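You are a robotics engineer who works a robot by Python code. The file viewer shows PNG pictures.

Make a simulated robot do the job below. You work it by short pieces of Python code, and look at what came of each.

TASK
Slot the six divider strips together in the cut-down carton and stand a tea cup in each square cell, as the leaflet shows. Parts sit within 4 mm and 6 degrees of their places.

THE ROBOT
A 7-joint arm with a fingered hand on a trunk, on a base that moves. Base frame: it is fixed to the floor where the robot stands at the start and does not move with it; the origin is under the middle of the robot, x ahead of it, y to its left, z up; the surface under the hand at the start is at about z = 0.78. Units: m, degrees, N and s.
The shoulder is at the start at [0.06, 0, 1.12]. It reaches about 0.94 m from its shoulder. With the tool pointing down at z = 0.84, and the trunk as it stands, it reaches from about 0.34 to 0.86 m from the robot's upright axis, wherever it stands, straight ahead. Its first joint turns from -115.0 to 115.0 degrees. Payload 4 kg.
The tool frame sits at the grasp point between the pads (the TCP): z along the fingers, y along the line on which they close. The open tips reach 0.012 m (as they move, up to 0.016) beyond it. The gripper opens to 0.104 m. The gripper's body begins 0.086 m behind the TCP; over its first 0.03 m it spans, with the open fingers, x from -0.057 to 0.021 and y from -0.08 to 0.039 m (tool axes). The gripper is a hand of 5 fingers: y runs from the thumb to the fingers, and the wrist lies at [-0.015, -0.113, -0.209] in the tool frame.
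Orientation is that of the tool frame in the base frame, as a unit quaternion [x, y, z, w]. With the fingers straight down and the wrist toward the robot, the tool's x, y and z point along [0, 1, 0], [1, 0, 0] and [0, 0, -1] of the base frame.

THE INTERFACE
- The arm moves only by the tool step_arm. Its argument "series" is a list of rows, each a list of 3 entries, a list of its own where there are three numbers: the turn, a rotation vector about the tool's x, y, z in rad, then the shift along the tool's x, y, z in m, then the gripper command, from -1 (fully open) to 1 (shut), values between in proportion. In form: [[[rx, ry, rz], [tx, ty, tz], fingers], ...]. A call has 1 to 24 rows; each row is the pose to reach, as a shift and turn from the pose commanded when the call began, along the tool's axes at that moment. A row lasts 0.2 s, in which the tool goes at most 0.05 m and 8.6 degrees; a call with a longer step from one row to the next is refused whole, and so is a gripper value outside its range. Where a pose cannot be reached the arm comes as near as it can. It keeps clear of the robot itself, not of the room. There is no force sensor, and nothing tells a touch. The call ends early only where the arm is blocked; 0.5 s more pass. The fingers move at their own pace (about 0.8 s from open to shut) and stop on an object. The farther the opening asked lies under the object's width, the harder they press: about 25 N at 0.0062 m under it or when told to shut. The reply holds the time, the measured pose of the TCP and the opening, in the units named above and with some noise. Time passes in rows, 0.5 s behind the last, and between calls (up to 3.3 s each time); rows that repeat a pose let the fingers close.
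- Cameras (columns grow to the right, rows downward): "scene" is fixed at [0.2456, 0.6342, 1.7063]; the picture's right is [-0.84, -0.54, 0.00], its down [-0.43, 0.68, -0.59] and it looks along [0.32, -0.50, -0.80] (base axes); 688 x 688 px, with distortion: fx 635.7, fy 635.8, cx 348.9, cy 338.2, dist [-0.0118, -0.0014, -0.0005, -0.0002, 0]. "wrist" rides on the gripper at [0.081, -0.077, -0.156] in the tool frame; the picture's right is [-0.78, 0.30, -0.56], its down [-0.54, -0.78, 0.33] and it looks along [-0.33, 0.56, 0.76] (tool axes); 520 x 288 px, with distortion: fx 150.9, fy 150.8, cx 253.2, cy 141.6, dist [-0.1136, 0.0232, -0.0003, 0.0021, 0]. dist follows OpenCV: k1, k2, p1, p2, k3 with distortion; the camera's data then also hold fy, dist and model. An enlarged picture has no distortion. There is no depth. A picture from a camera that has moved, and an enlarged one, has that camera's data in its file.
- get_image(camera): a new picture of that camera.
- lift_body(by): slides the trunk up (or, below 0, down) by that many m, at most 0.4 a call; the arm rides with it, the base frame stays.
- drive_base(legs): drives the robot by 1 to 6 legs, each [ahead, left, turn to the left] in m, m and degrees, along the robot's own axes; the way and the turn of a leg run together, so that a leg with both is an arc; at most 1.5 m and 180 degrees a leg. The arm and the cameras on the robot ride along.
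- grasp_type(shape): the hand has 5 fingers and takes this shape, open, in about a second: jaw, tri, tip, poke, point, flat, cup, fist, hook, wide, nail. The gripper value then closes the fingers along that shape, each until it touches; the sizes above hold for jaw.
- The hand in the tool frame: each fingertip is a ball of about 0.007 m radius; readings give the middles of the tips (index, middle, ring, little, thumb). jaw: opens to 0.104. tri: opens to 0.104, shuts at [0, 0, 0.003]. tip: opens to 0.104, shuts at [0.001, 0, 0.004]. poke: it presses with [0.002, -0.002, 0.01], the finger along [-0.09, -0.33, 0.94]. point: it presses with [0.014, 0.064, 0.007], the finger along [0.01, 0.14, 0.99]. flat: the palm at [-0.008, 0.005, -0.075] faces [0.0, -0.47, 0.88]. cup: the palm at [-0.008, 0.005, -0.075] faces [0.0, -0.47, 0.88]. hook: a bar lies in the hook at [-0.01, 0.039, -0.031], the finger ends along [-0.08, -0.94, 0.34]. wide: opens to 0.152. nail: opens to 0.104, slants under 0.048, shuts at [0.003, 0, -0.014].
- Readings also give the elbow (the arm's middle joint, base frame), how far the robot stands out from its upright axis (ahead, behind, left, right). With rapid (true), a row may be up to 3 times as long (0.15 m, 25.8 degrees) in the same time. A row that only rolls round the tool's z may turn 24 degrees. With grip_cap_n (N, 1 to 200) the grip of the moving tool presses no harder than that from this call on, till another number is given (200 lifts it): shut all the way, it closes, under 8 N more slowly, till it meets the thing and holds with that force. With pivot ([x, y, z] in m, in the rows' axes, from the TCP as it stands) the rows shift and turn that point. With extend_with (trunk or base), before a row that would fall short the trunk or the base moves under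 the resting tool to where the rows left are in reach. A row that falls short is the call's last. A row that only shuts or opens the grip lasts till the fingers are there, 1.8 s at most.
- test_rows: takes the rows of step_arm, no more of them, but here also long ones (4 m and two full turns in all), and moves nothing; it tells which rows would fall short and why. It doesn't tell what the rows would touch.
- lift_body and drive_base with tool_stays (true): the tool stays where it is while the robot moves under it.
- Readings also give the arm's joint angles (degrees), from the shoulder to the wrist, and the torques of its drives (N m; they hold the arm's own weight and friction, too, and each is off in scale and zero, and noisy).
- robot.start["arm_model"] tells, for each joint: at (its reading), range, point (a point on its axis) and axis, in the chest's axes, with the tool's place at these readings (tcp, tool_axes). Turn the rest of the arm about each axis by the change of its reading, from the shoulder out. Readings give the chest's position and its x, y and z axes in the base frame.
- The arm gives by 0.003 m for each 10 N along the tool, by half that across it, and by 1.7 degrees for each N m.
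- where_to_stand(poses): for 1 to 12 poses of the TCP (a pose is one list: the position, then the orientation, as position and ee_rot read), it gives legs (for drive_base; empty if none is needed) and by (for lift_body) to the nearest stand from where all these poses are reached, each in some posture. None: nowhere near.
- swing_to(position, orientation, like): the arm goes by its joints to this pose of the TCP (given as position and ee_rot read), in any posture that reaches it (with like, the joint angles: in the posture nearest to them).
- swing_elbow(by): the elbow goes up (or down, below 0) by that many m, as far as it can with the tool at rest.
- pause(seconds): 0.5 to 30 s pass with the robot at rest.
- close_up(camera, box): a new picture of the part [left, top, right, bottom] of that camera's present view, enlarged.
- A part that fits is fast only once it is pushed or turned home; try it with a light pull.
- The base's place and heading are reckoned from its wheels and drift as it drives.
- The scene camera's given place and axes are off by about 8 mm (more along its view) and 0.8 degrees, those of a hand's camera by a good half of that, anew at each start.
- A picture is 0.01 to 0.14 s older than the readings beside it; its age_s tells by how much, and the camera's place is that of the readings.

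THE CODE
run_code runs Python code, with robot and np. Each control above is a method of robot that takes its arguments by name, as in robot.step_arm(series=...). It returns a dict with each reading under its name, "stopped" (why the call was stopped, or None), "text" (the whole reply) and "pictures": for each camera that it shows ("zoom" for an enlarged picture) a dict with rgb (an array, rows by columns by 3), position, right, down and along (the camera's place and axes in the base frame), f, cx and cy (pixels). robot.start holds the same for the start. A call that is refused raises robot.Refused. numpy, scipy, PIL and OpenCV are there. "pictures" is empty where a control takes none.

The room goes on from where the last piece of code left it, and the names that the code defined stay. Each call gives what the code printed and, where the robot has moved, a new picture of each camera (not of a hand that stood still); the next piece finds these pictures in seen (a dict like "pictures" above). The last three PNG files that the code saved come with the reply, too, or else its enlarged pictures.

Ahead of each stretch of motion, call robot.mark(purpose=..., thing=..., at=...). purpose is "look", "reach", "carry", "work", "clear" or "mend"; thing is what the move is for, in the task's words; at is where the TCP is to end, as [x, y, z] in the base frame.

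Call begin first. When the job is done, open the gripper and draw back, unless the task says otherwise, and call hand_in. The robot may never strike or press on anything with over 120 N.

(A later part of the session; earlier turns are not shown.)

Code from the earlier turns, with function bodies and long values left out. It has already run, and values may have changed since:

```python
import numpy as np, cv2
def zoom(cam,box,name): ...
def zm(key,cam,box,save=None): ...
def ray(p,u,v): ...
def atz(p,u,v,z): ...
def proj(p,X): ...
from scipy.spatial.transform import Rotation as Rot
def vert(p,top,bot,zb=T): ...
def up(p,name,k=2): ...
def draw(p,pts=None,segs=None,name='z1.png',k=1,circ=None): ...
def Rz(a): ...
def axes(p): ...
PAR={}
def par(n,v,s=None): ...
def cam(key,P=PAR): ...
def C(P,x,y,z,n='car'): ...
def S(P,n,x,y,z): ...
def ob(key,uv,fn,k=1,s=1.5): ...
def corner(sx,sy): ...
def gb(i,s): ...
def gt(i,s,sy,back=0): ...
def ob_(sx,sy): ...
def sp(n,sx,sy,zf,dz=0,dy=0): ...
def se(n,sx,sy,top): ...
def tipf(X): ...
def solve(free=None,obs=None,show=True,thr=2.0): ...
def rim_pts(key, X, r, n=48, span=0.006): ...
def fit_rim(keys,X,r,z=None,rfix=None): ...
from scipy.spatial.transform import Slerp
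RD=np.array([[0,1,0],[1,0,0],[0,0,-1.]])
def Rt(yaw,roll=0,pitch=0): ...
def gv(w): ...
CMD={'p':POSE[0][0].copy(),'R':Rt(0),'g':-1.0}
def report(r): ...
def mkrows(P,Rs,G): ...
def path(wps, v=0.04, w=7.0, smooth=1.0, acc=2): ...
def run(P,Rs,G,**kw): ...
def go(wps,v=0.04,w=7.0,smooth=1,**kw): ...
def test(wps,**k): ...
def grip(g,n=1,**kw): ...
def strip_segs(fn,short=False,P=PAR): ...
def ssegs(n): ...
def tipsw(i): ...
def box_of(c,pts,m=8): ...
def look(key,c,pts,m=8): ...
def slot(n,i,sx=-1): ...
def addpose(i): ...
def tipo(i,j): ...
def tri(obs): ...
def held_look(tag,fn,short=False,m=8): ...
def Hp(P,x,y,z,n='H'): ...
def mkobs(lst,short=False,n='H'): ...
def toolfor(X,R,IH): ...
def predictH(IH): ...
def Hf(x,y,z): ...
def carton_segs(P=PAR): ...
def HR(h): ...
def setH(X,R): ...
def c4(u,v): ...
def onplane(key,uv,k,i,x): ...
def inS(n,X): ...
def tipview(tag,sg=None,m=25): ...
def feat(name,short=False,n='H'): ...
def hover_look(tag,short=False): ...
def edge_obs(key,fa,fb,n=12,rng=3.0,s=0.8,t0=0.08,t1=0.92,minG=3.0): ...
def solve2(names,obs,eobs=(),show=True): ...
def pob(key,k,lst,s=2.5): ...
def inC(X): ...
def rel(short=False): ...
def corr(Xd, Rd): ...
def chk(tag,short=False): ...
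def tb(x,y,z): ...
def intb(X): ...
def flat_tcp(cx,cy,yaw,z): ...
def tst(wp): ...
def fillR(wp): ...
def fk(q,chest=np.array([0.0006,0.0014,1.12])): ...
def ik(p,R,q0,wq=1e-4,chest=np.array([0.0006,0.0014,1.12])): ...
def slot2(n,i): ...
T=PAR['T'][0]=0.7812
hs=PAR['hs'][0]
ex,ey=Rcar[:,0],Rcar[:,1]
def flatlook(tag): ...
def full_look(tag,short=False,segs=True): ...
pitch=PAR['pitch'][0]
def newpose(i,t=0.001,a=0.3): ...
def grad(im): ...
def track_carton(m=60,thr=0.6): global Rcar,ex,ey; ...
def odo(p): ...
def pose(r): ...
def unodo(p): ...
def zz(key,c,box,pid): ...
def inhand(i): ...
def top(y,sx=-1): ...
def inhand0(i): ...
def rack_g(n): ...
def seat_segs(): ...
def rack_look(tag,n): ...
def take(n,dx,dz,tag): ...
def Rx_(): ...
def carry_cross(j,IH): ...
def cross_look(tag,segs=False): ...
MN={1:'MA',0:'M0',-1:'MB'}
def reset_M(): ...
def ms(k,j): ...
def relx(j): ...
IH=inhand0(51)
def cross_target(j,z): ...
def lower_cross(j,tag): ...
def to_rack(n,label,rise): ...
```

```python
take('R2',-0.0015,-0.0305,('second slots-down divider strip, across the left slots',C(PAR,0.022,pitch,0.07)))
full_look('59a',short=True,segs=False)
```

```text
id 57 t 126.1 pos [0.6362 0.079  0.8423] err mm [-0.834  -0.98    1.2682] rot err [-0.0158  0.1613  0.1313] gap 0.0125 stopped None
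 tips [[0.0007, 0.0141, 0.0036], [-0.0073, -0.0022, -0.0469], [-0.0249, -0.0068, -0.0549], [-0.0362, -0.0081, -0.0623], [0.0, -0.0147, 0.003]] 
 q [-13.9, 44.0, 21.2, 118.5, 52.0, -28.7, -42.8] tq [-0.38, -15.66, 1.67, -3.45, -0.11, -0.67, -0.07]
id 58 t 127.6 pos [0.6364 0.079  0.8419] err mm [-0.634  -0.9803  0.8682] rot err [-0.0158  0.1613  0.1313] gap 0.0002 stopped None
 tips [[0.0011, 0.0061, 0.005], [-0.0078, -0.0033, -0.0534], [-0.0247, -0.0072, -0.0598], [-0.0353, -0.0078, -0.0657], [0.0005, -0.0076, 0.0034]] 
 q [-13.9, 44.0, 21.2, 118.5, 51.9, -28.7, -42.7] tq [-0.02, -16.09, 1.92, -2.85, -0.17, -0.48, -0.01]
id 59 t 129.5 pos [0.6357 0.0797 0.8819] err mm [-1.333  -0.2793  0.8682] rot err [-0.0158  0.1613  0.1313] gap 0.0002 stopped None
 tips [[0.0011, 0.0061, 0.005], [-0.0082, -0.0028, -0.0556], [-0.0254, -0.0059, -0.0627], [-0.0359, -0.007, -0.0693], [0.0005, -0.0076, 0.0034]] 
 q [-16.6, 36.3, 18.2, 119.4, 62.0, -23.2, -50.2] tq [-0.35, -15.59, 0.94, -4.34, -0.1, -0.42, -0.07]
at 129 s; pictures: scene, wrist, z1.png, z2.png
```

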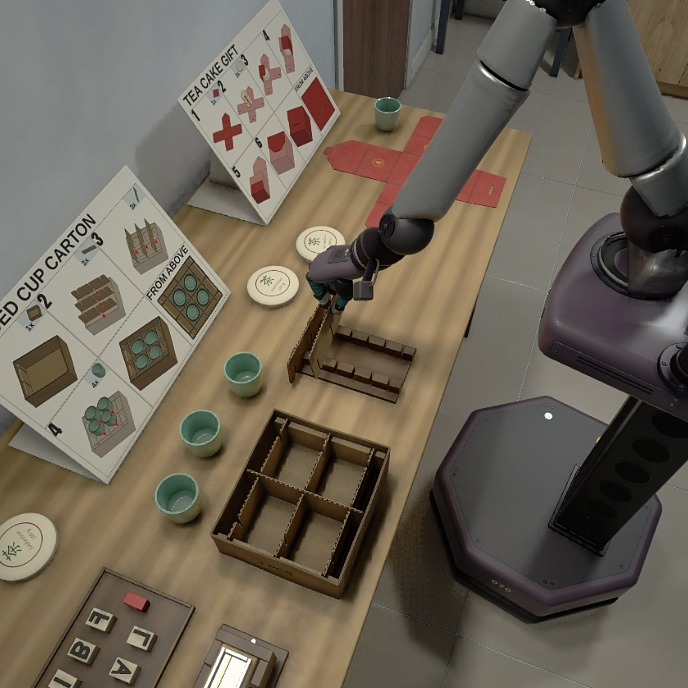

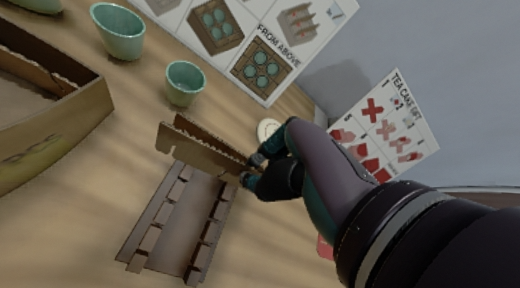

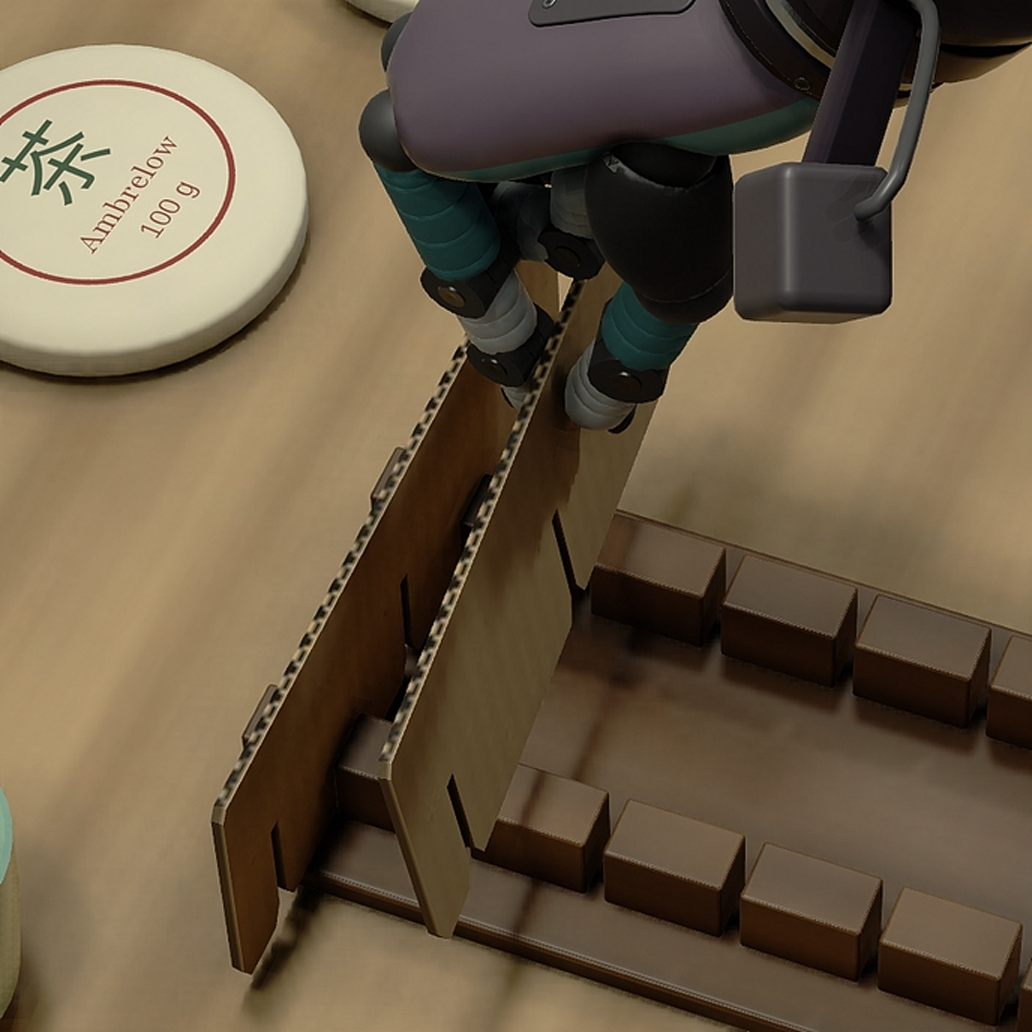

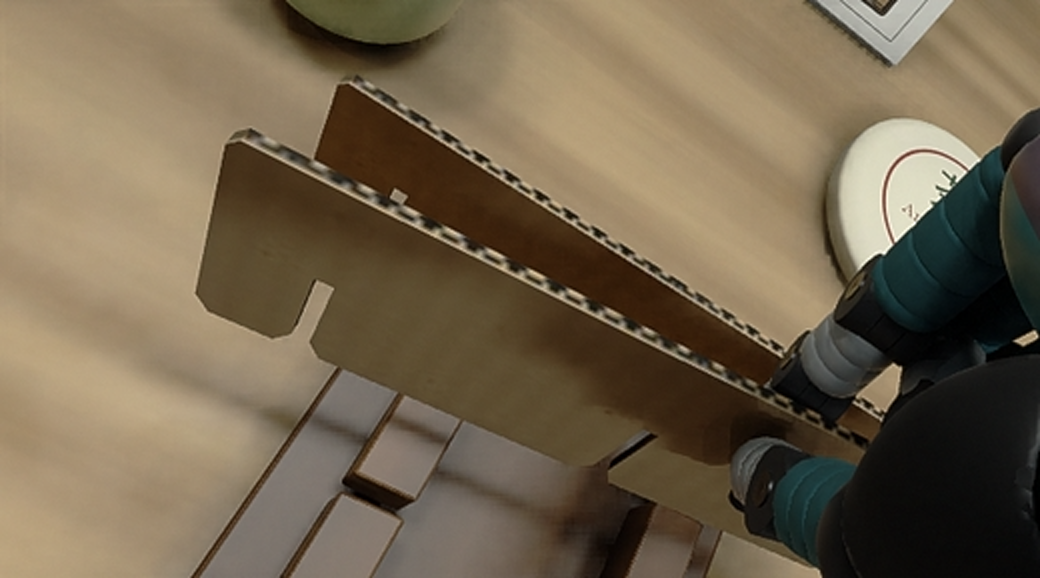

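```python
o=mkobs([('w59a',2,{'s+1':(324,283),'s0':(650,433),'e+':(226,146),'t+':(243,139),'c+':(195,292),'b+':(207,309)}),('s59a',1.5,{'e+':(390,783),'e+f':(379,779),'b+':(449,938),'s+1':(450,777),'s0':(555,515)})],short=True)
solve2(['H'],o);print(np.degrees(PAR['H'][3:]))
IH=inhand0(59); print(IH[0],np.degrees(Rot.from_matrix(RD@IH[1]).as_rotvec()))
r=carry_cross(1,IH)
predictH(IH);cross_look('60')
look('w60b','wrist',[C(PAR,-0.08,-0.1,0.07),C(PAR,0.08,-0.1,0.07),C(PAR,-0.08,0,0.07),C(PAR,0.08,0,0.07)],6);draw(cam('w60b'),name='z3.png',k=2)
```

```text
H [ 0.6239  0.0971  0.8274  0.2655 -0.0227  0.1301] +- [0.0005 0.0003 0.0006 0.0055 0.0066 0.0076]
rms pts 0.812368029842849 edges 0 0
[15.2106 -1.3011  7.4557]
[ 0.0194 -0.008   0.0545] [-1.57    7.2483  3.7473]
every row is in reach
fingertips at the last pose, as now bent (base frame): [[0.497, 0.447, 0.917], [0.51, 0.432, 0.976], [0.528, 0.431, 0.982], [0.539, 0.431, 0.987], [0.5, 0.433, 0.917]]
id 60 t 133.8 pos [0.5038 0.4362 0.9211] err mm [-0.4117 -1.1786  0.3604] rot err [-0.0638  0.213   0.0172] gap 0.0002 stopped None
 tips [[0.0017, 0.005, 0.0035], [-0.0079, -0.0033, -0.0571], [-0.0254, -0.0054, -0.0645], [-0.0371, -0.0061, -0.0708], [0.0005, -0.0076, 0.0034]] 
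 q [-46.1, 52.5, 14.4, 77.6, 48.1, 27.6, -84.6] tq [0.54, -21.17, 2.51, -6.45, 0.59, -0.06, -0.04]
at 134 s; pictures: scene, wrist, z1.png, z2.png, z3.png
```

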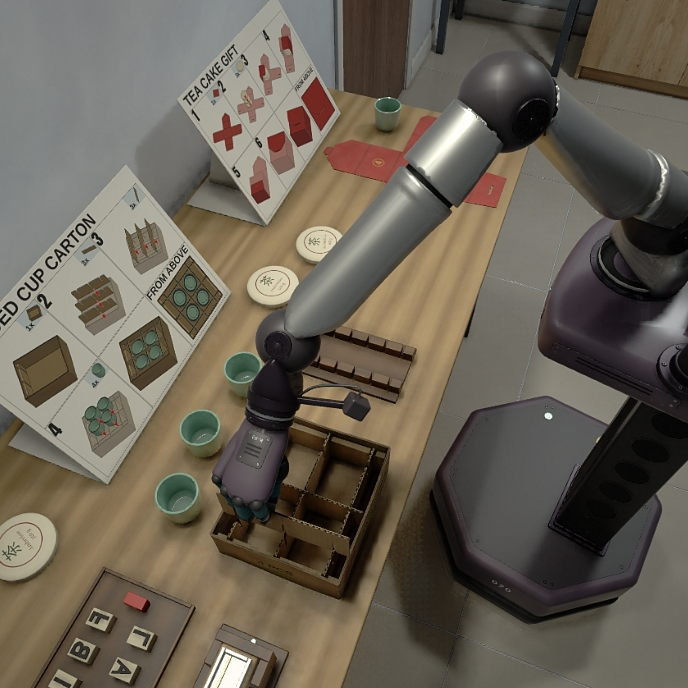

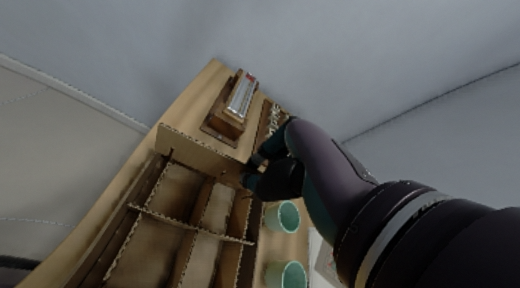

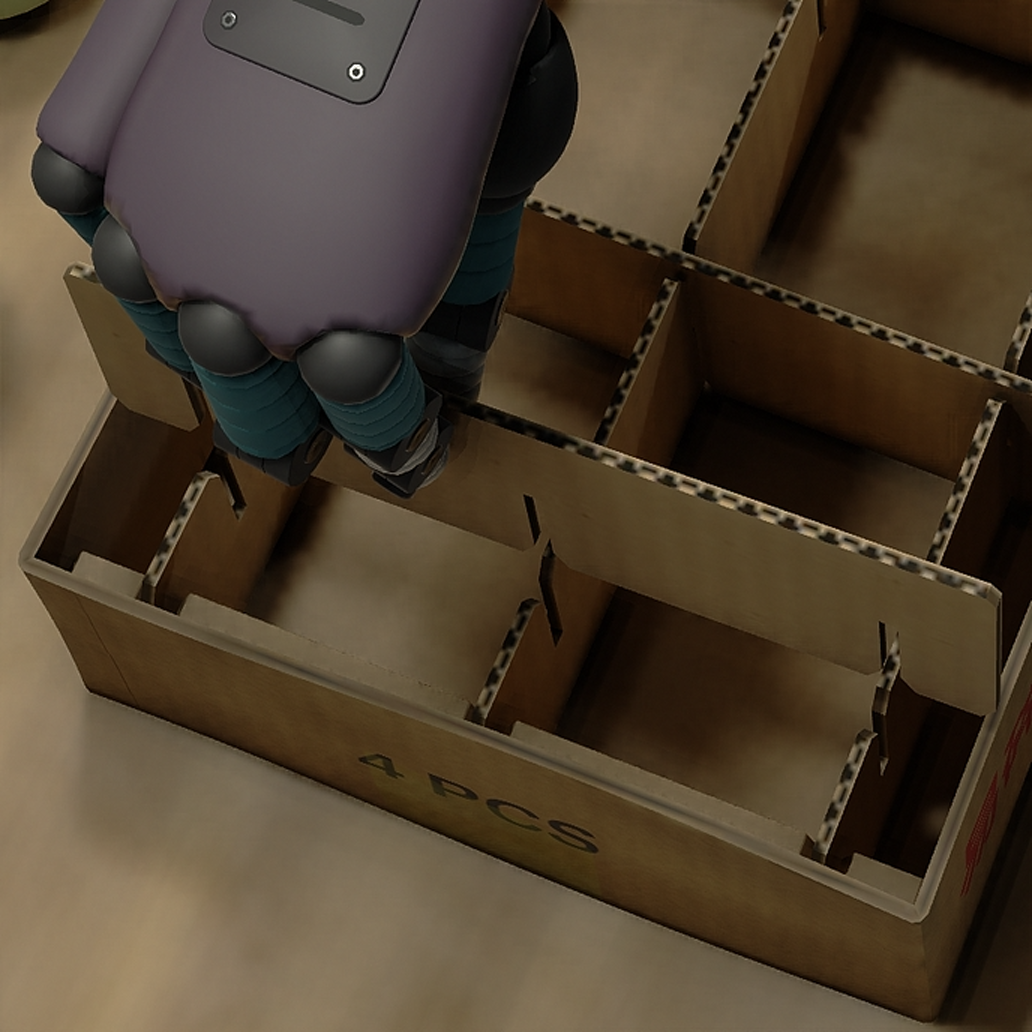

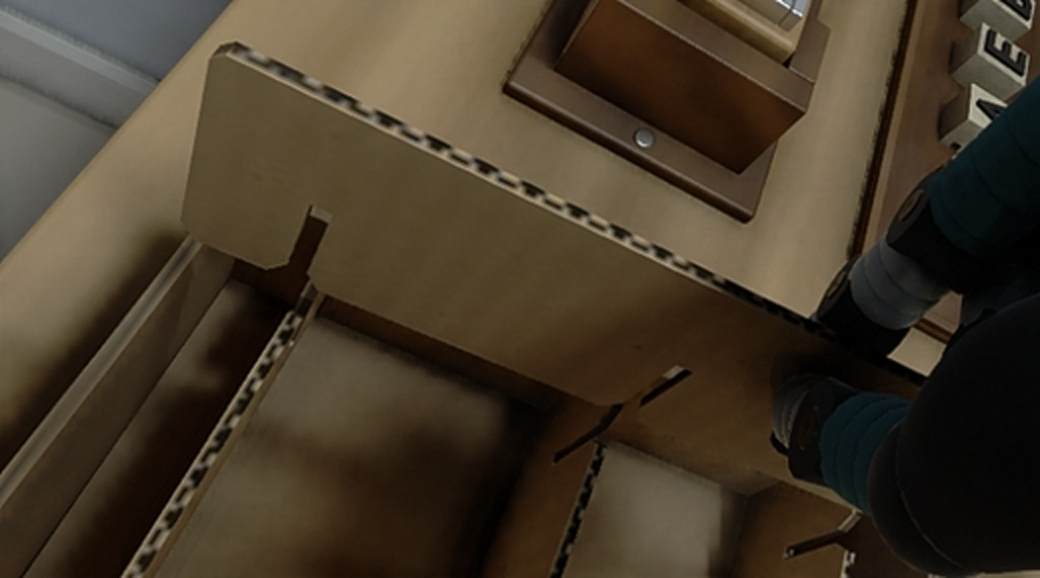

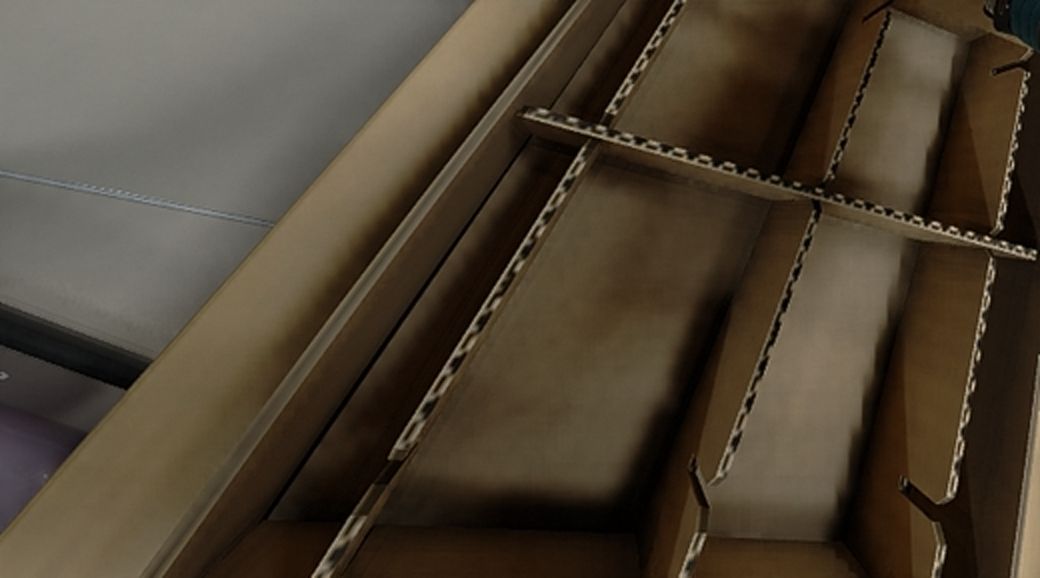

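```python
def mouth(k,j,side,sx): return lambda P:Hp(P,sx*P['t'][0]/2,j*P['pitch'][0]+side*(0.00215+P['c1'][0]),P['hs'][0],MN[k])
reset_M();newpose(60,0.002,0.4)
oc=pob('w60a',2,[((555,460),ms(0,1)),((786,555),ms(1,1)),((289,311),mouth(-1,1,-1,-1)),((303,316),mouth(-1,1,-1,1))],3)+pob('w60b',2,[((691,462),ms(0,-1)),((901,485),ms(1,-1)),((864,19),ms(0,1)),((993,73),ms(1,1)),((388,453),mouth(-1,-1,1,-1)),((405,460),mouth(-1,-1,1,1))],3.5)
oc+=pob('s60a',1.5,[((240,514),ms(1,1)),((558,640),ms(0,1)),((883,768),ms(-1,1))],3)+pob('s56b',1.5,[((415,183),ms(1,-1)),((645,266),ms(0,-1)),((880,350),ms(-1,-1)),((195,638),ms(1,1)),((439,737),ms(0,1)),((692,836),ms(-1,1))],3)
o=mkobs([('w60a',2,{'s+1':(321,209),'s0':(683,368),'e+':(210,59),'t+':(225,55),'c+':(180,217),'b+':(191,236)}),('s60a',1.5,{'s+1f':(888,625),'s0f':(533,498),'b+f':(982,715),'b-f':(133,411),'c-f':(110,392),'e-f':(64,277,4)})],short=True)
solve2(['H','dp60','MA','M0','MB'],o+oc,show=True);relx(1)
draw(cam('s60a'),segs=strip_segs(Hf,True),name='z1.png',k=1.5);draw(cam('w60a'),segs=strip_segs(Hf,True)+carton_segs(),name='z2.png',k=2)
```

```text
H [ 0.4802  0.4313  0.8683  1.794  -0.0036 -0.0149] +- [0.0004 0.0003 0.0011 0.0032 0.0063 0.0077]
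dp60 [-0.0025 -0.0007 -0.001  -0.0001 -0.0048  0.0018] +- [0.0005 0.0006 0.001  0.0053 0.0057 0.0034]
MA [0.5678 0.3776 0.7867 0.2042 0.0001 0.0036] +- [0.0006 0.0004 0.0009 0.0039 0.002  0.0139]
M0 [ 0.4979  0.3638  0.7863  0.2047 -0.      0.0006] +- [0.0005 0.0004 0.0008 0.0038 0.002  0.013 ]
MB [ 0.4281  0.3498  0.7877  0.2032 -0.0001  0.0029] +- [0.0005 0.0004 0.0012 0.0035 0.002  0.0104]
rms pts 0.6524908824261164 edges 0 0
  crossing k -1 offset x',y',z mm [-3.8 -3.2 14.8]
  crossing k 0 offset x',y',z mm [-3.7 -1.4 16.4]
  crossing k 1 offset x',y',z mm [-4.1  0.6 16.2]
  centre [-3.6 69.7 87.1] angles [ 1.0689 -0.2086 -0.854 ]
at 134 s; pictures: z1.png, z2.png
```

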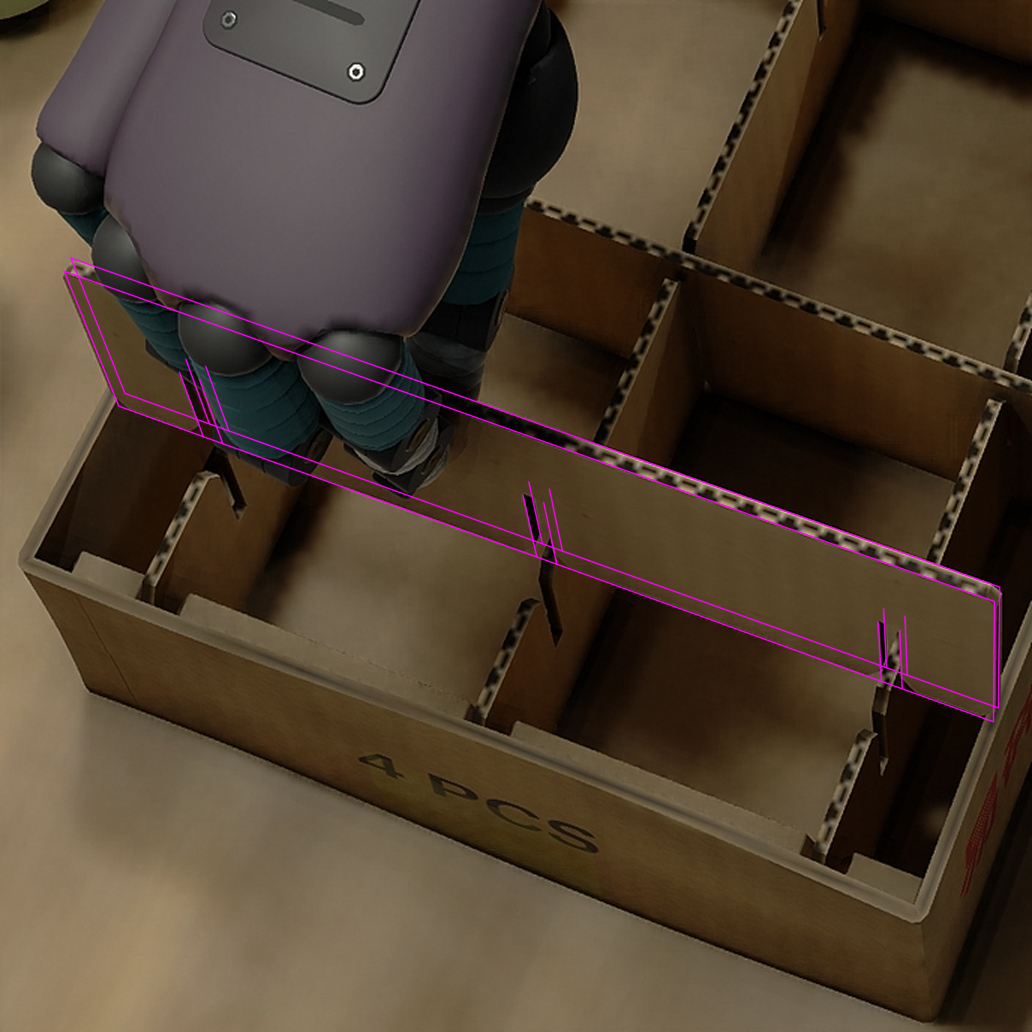

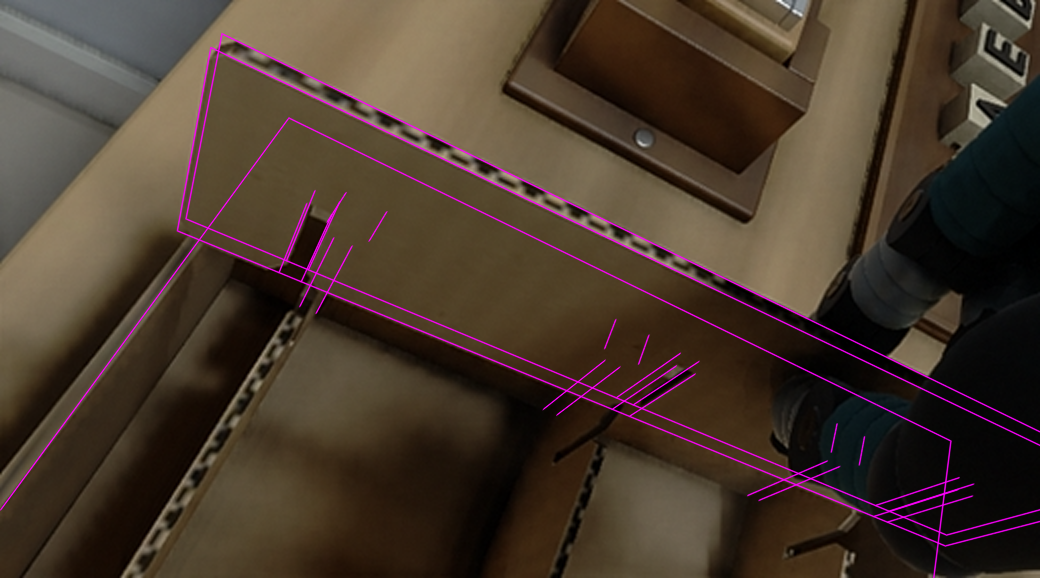

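```python
IH=inhand0(60)
lower_cross(1,'62')
```

```text
id 61 t 134.9 pos [0.5069 0.4394 0.9142] err mm [-0.8704 -0.3997  0.1691] rot err [ 0.0128 -0.1518  0.1627] gap 0.0002 stopped None
 tips [[0.0017, 0.005, 0.0035], [-0.0079, -0.0033, -0.0571], [-0.0254, -0.0054, -0.0645], [-0.0371, -0.0061, -0.0708], [0.0005, -0.0076, 0.0034]] 
 q [-47.1, 53.3, 13.3, 76.7, 47.6, 27.2, -83.1] tq [-0.35, -21.31, 2.05, -7.19, 0.43, -0.07, 0.0]
  crossing k -1 offset x',y',z mm [0.  0.  7.6]
  crossing k 0 offset x',y',z mm [0.2 0.7 9.4]
  crossing k 1 offset x',y',z mm [-0.3  1.6  9.5]
  centre [ 0.2 71.8 80.2] angles [ 0.1489 -0.3733  0.0034]
id 62 t 136.9 pos [0.5063 0.4393 0.8738] err mm [-1.5459  0.0505 -0.0795] rot err [ 0.0128 -0.1518  0.1627] gap 0.0002 stopped None
 tips [[0.0017, 0.005, 0.0035], [-0.0079, -0.0033, -0.0571], [-0.0254, -0.0054, -0.0645], [-0.0371, -0.0061, -0.0708], [0.0005, -0.0076, 0.0034]] 
 q [-45.1, 58.1, 16.5, 76.3, 48.3, 23.5, -87.5] tq [0.08, -21.94, 2.94, -6.08, 0.51, 0.0, -0.08]
  crossing k -1 offset x',y',z mm [ -0.6   0.1 -32.8]
  crossing k 0 offset x',y',z mm [ -0.4   0.8 -31. ]
  crossing k 1 offset x',y',z mm [ -0.9   1.6 -30.9]
  centre [-0.4 71.9 39.8] angles [ 0.1489 -0.3733  0.0034]
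cB [ 16.8 -12.9] 0.96 | cC [23.8 -6.9] 0.97 | cC [24.7 -9.1] 0.96 | cD [ 26.6 -14.2] 0.96 | cD [ 24.1 -10.8] 0.71 | 
carton shift from start mm/deg [-2.7887 -3.2264] 0.35642921330032495 4
at 137 s; pictures: scene, wrist, z1.png, z2.png
```

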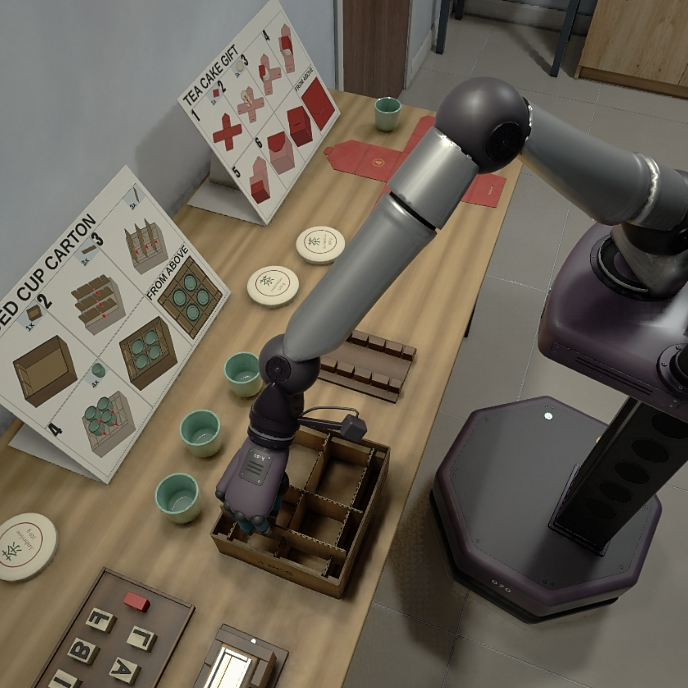

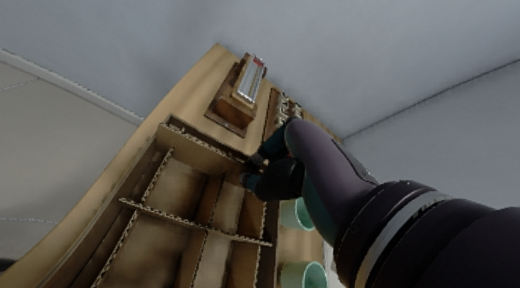

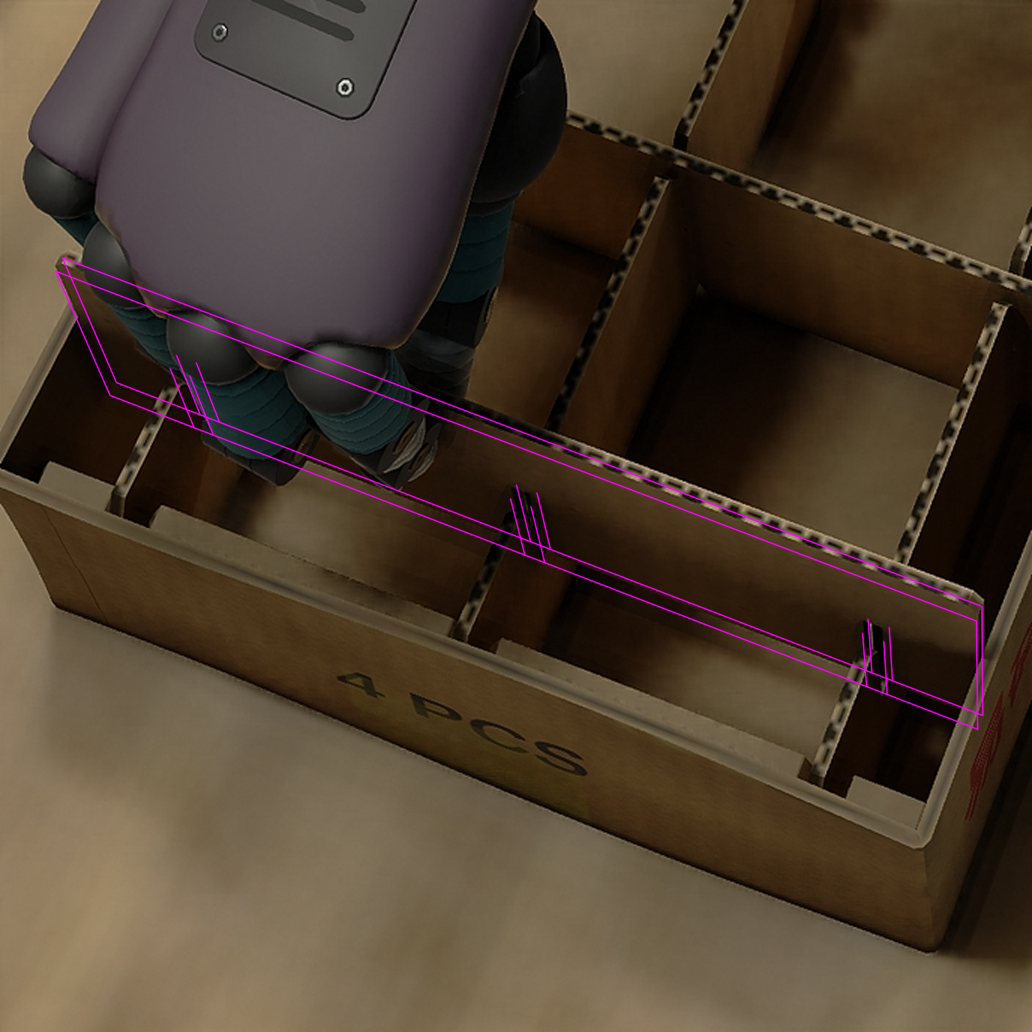

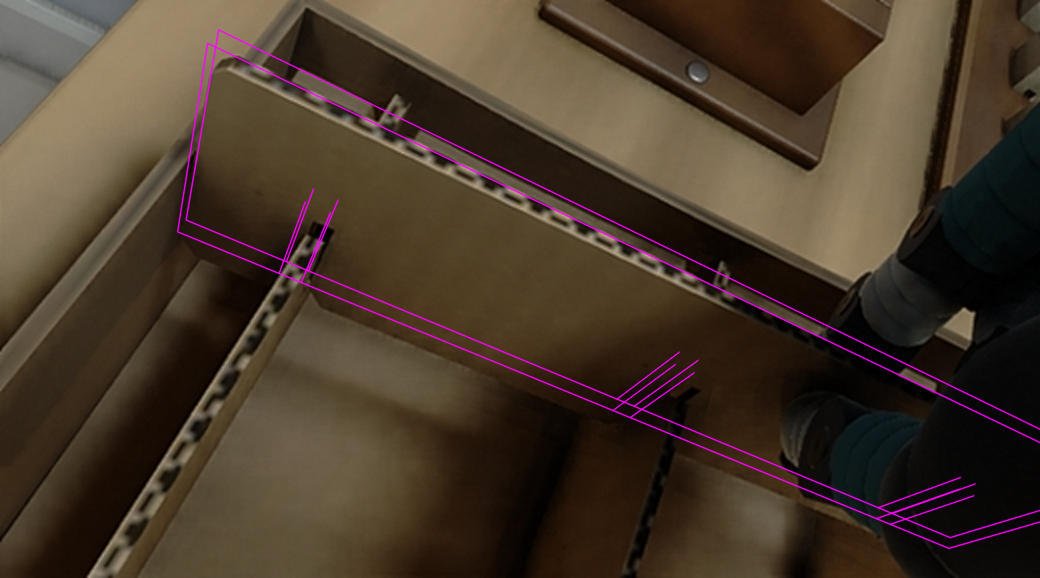

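```python
r=go([(CMD['p']+[0,0,-0.024]+ey*0.0003,None,None,0.006)])
predictH(IH);relx(1);cross_look('63',False)
p0=CMD['p'].copy()
robot.mark(purpose='clear',thing='left slots-down divider strip',at=(p0+[0,0,0.04]).tolist())
r=run([p0,p0+[0,0,0.001],p0+[0,0,0.004]-ey*0.001,p0+[0,0,0.012]-ey*0.002,p0+[0,0,0.028]-ey*0.003],[CMD['R']]*5,[gv(0.009)]*5)
track_carton(thr=0.75)
look('w64a','wrist',[C(PAR,x,pitch,z) for x in(-0.09,0.09) for z in(0.0,0.07)],10);draw(cam('w64a'),name='z3.png',k=2)
```

```text
id 63 t 138.7 pos [0.5072 0.439  0.8495] err mm [-0.5854 -0.5444 -0.3795] rot err [ 0.0128 -0.1518  0.1627] gap 0.0002 stopped None
 tips [[0.0017, 0.005, 0.0035], [-0.0079, -0.0033, -0.0571], [-0.0254, -0.0054, -0.0645], [-0.0371, -0.0061, -0.0708], [0.0005, -0.0076, 0.0034]] 
 q [-44.1, 61.4, 18.4, 75.4, 48.4, 21.5, -89.9] tq [0.02, -22.21, 3.16, -6.18, 0.4, 0.03, -0.06]
  crossing k -1 offset x',y',z mm [  0.2  -0.4 -57.1]
  crossing k 0 offset x',y',z mm [  0.4   0.3 -55.3]
  crossing k 1 offset x',y',z mm [ -0.    1.1 -55.2]
  centre [ 0.5 71.4 15.5] angles [ 0.1439 -0.3733  0.0034]
id 64 t 141.0 pos [0.5077 0.4351 0.8769] err mm [-0.7003 -1.5077 -0.9795] rot err [ 0.0128 -0.1518  0.1627] gap 0.0093 stopped None
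 tips [[0.0006, 0.0119, 0.0034], [-0.0087, -0.0034, -0.0472], [-0.0249, -0.0074, -0.0546], [-0.0359, -0.0097, -0.0616], [0.0003, -0.0117, 0.0025]] 
 q [-44.5, 57.7, 17.1, 76.7, 47.4, 23.5, -87.0] tq [-0.42, -22.81, 2.36, -6.18, 0.39, 0.11, 0.01]
cA [-59.3  34.1] 0.38 | cB [ 16.8 -12.9] 0.96 | cC [23.8 -7. ] 0.99 | cC [24.  -9.7] 0.96 | cD [ 26.6 -14.2] 0.96 | cD [ 24.1 -10.7] 0.72 | 
carton shift from start mm/deg [-2.7552 -3.2495] 0.34516796353709733 4
at 141 s; pictures: scene, wrist, z1.png, z2.png, z3.png
```

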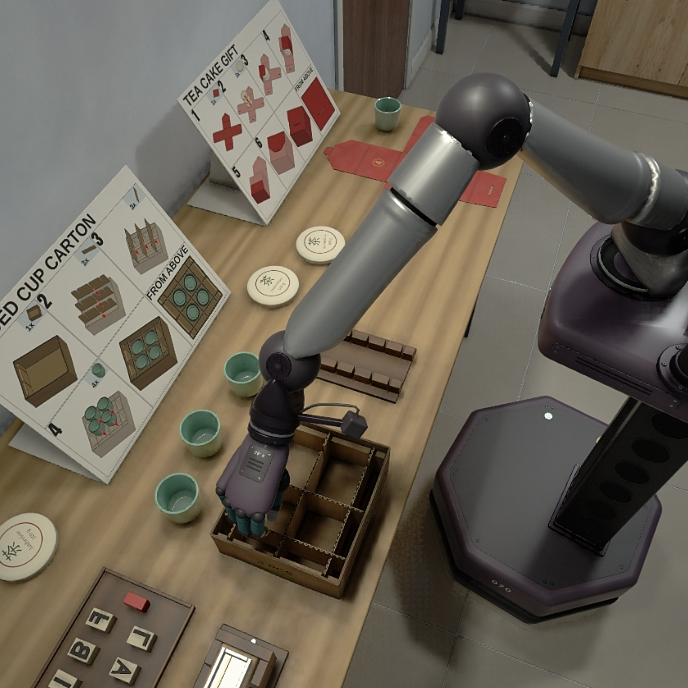

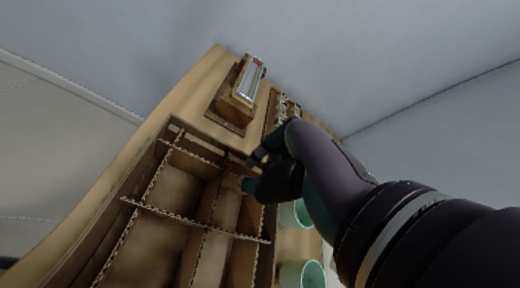

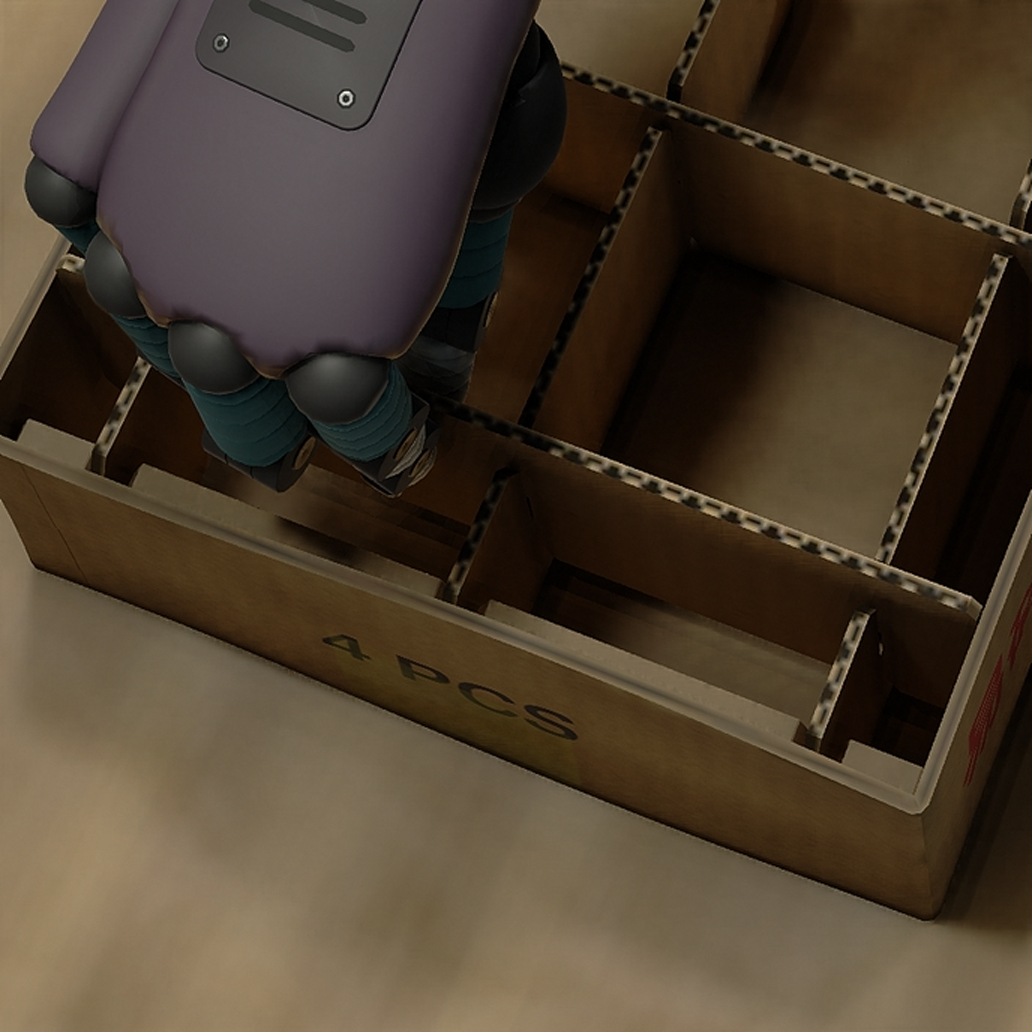

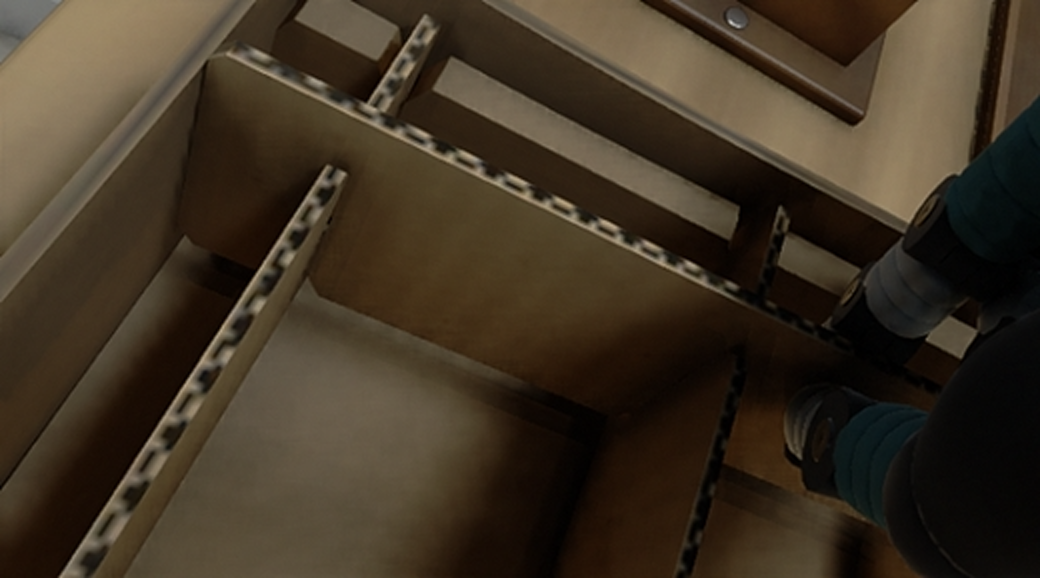

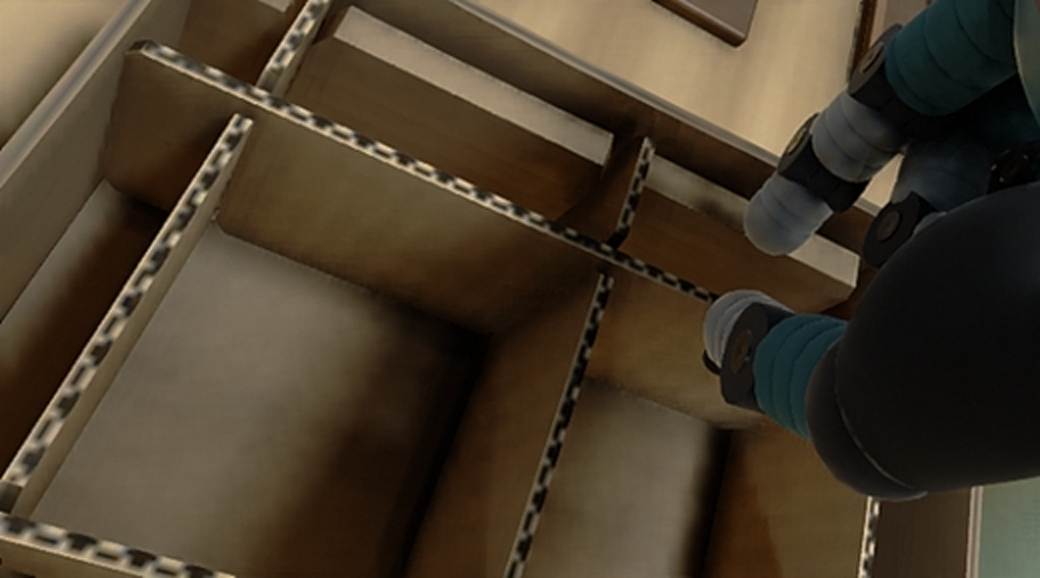

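```python
r=to_rack('R1','last slots-down divider strip in the rack',0.018)
look('s65b','scene',[C(PAR,x,y,z) for x in(-0.09,0.09) for y in(-0.1,0.1) for z in(0,0.07)],4);draw(cam('s65b'),name='z3.png',k=1.5)
rack_look('65a','R1')
```

```text
id 65 t 144.7 pos [0.6697 0.0875 0.8727] err mm [-0.216   0.9971  1.1674] rot err [ 0.     -0.      0.1851] gap 0.0124 stopped None
 tips [[0.0009, 0.0132, 0.0037], [-0.0087, -0.0034, -0.0472], [-0.0249, -0.0074, -0.0546], [-0.0359, -0.0097, -0.0616], [-0.0003, -0.015, 0.0032]] 
 q [-17.9, 40.0, 15.0, 113.4, 63.2, -20.7, -52.9] tq [0.46, -16.18, 1.48, -4.47, -0.2, -0.58, 0.01]
[array([ 0.0154, -0.02  ,  0.0145]), array([-0.0128, -0.0213,  0.015 ])]
at 145 s; pictures: scene, wrist, z3.png, z1.png, z2.png
```

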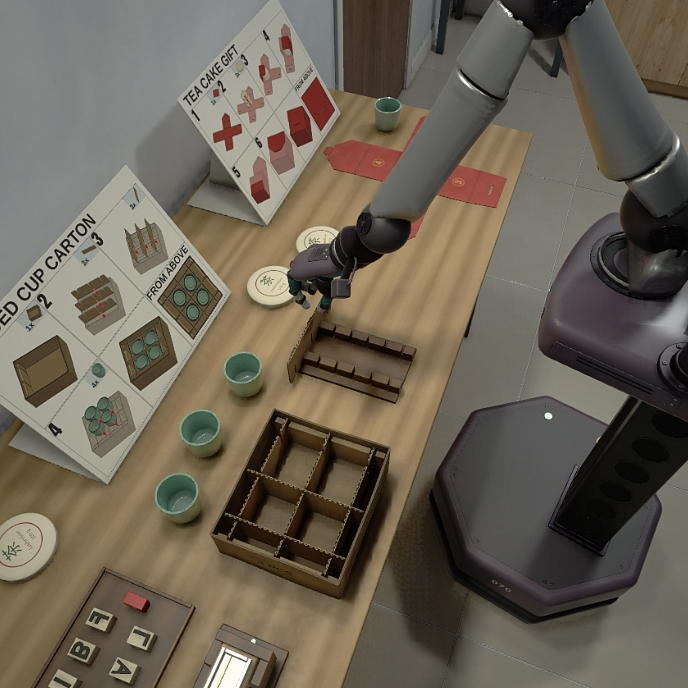

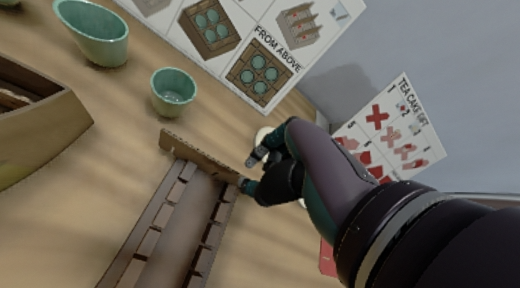

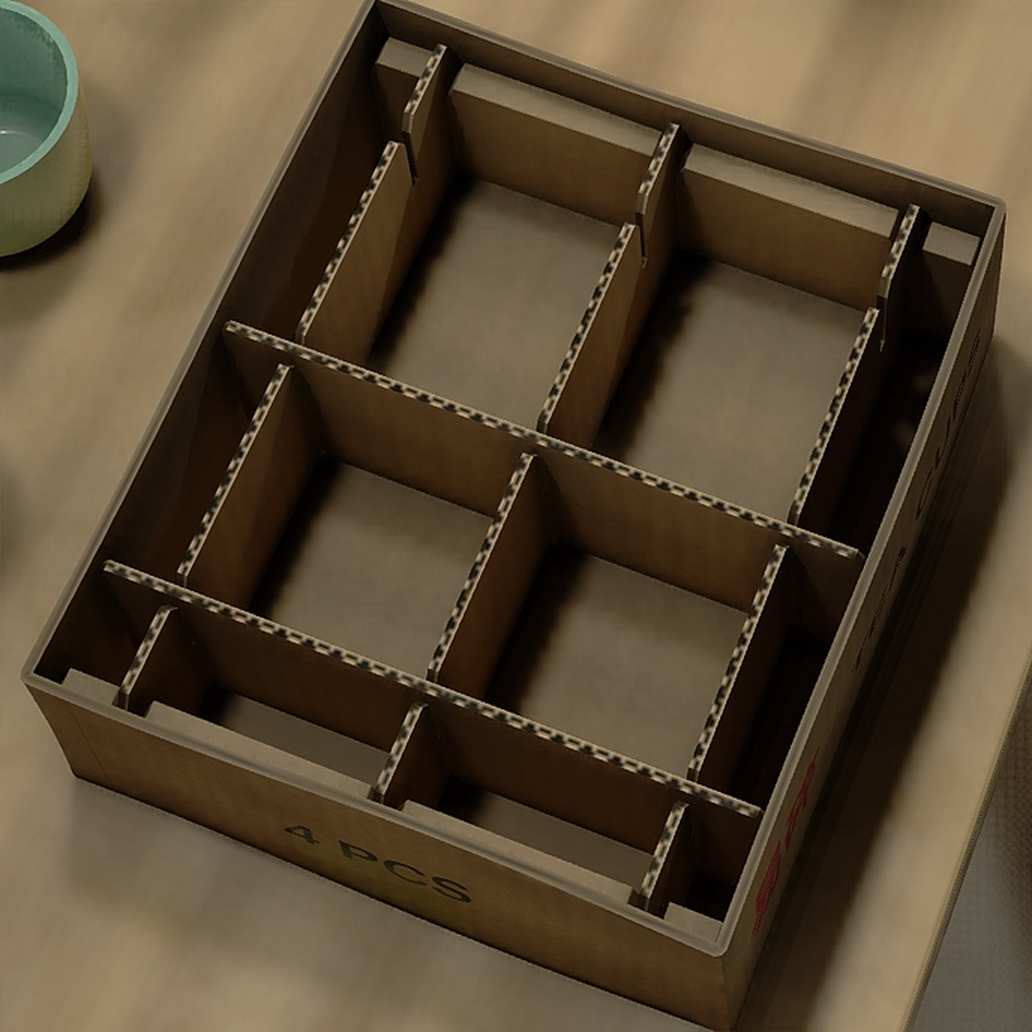

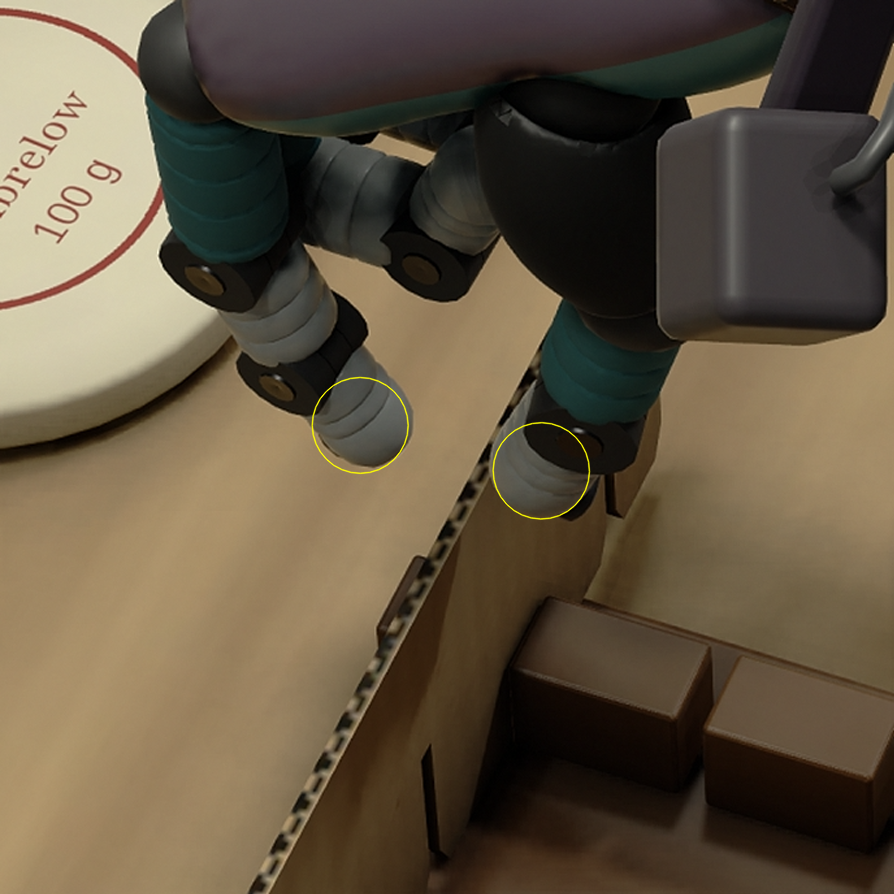

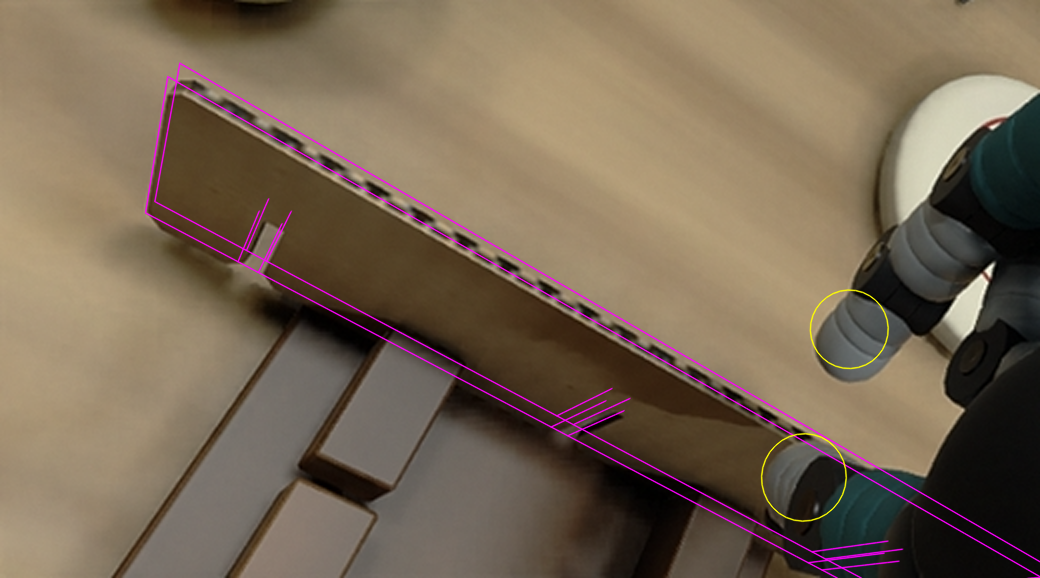

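```python
take('R1',-0.001,-0.031,('last slots-down divider strip, across the right slots',C(PAR,0.022,-pitch,0.07)))
full_look('68a',short=True,segs=False)
```

```text
id 66 t 146.2 pos [0.668  0.0863 0.8409] err mm [-0.9365 -0.0067  0.3674] rot err [ 0.     -0.      0.1851] gap 0.0124 stopped None
 tips [[0.0009, 0.0132, 0.0037], [-0.0087, -0.0034, -0.0472], [-0.0249, -0.0074, -0.0546], [-0.0359, -0.0097, -0.0616], [-0.0003, -0.015, 0.0032]] 
 q [-15.8, 45.4, 17.6, 112.7, 54.9, -24.6, -46.4] tq [0.46, -16.88, 1.8, -4.02, -0.24, -0.65, -0.02]
id 67 t 147.2 pos [0.6681 0.0862 0.8408] err mm [-0.8367 -0.1068  0.2674] rot err [ 0.0885 -0.0728  0.1851] gap 0.0 stopped None
 tips [[0.0011, 0.0061, 0.0039], [-0.0087, -0.004, -0.0499], [-0.0249, -0.0071, -0.0573], [-0.0363, -0.008, -0.0653], [-0.0002, -0.0076, 0.0036]] 
 q [-15.8, 45.5, 17.6, 112.7, 54.8, -24.6, -46.3] tq [-0.02, -17.28, 1.79, -3.93, -0.18, -0.58, -0.03]
id 68 t 148.9 pos [0.6685 0.0855 0.8802] err mm [-0.4376 -0.8073 -0.3326] rot err [ 0.     -0.      0.1851] gap 0.0 stopped None
 tips [[0.0011, 0.0061, 0.0039], [-0.0091, -0.0034, -0.0576], [-0.0253, -0.0046, -0.0645], [-0.0373, -0.0066, -0.0689], [-0.0002, -0.0076, 0.0036]] 
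 q [-19.2, 38.4, 13.5, 113.6, 65.7, -19.3, -54.6] tq [-0.34, -16.67, 0.94, -4.83, -0.06, -0.38, -0.05]
at 149 s; pictures: scene, wrist, z1.png, z2.png
```

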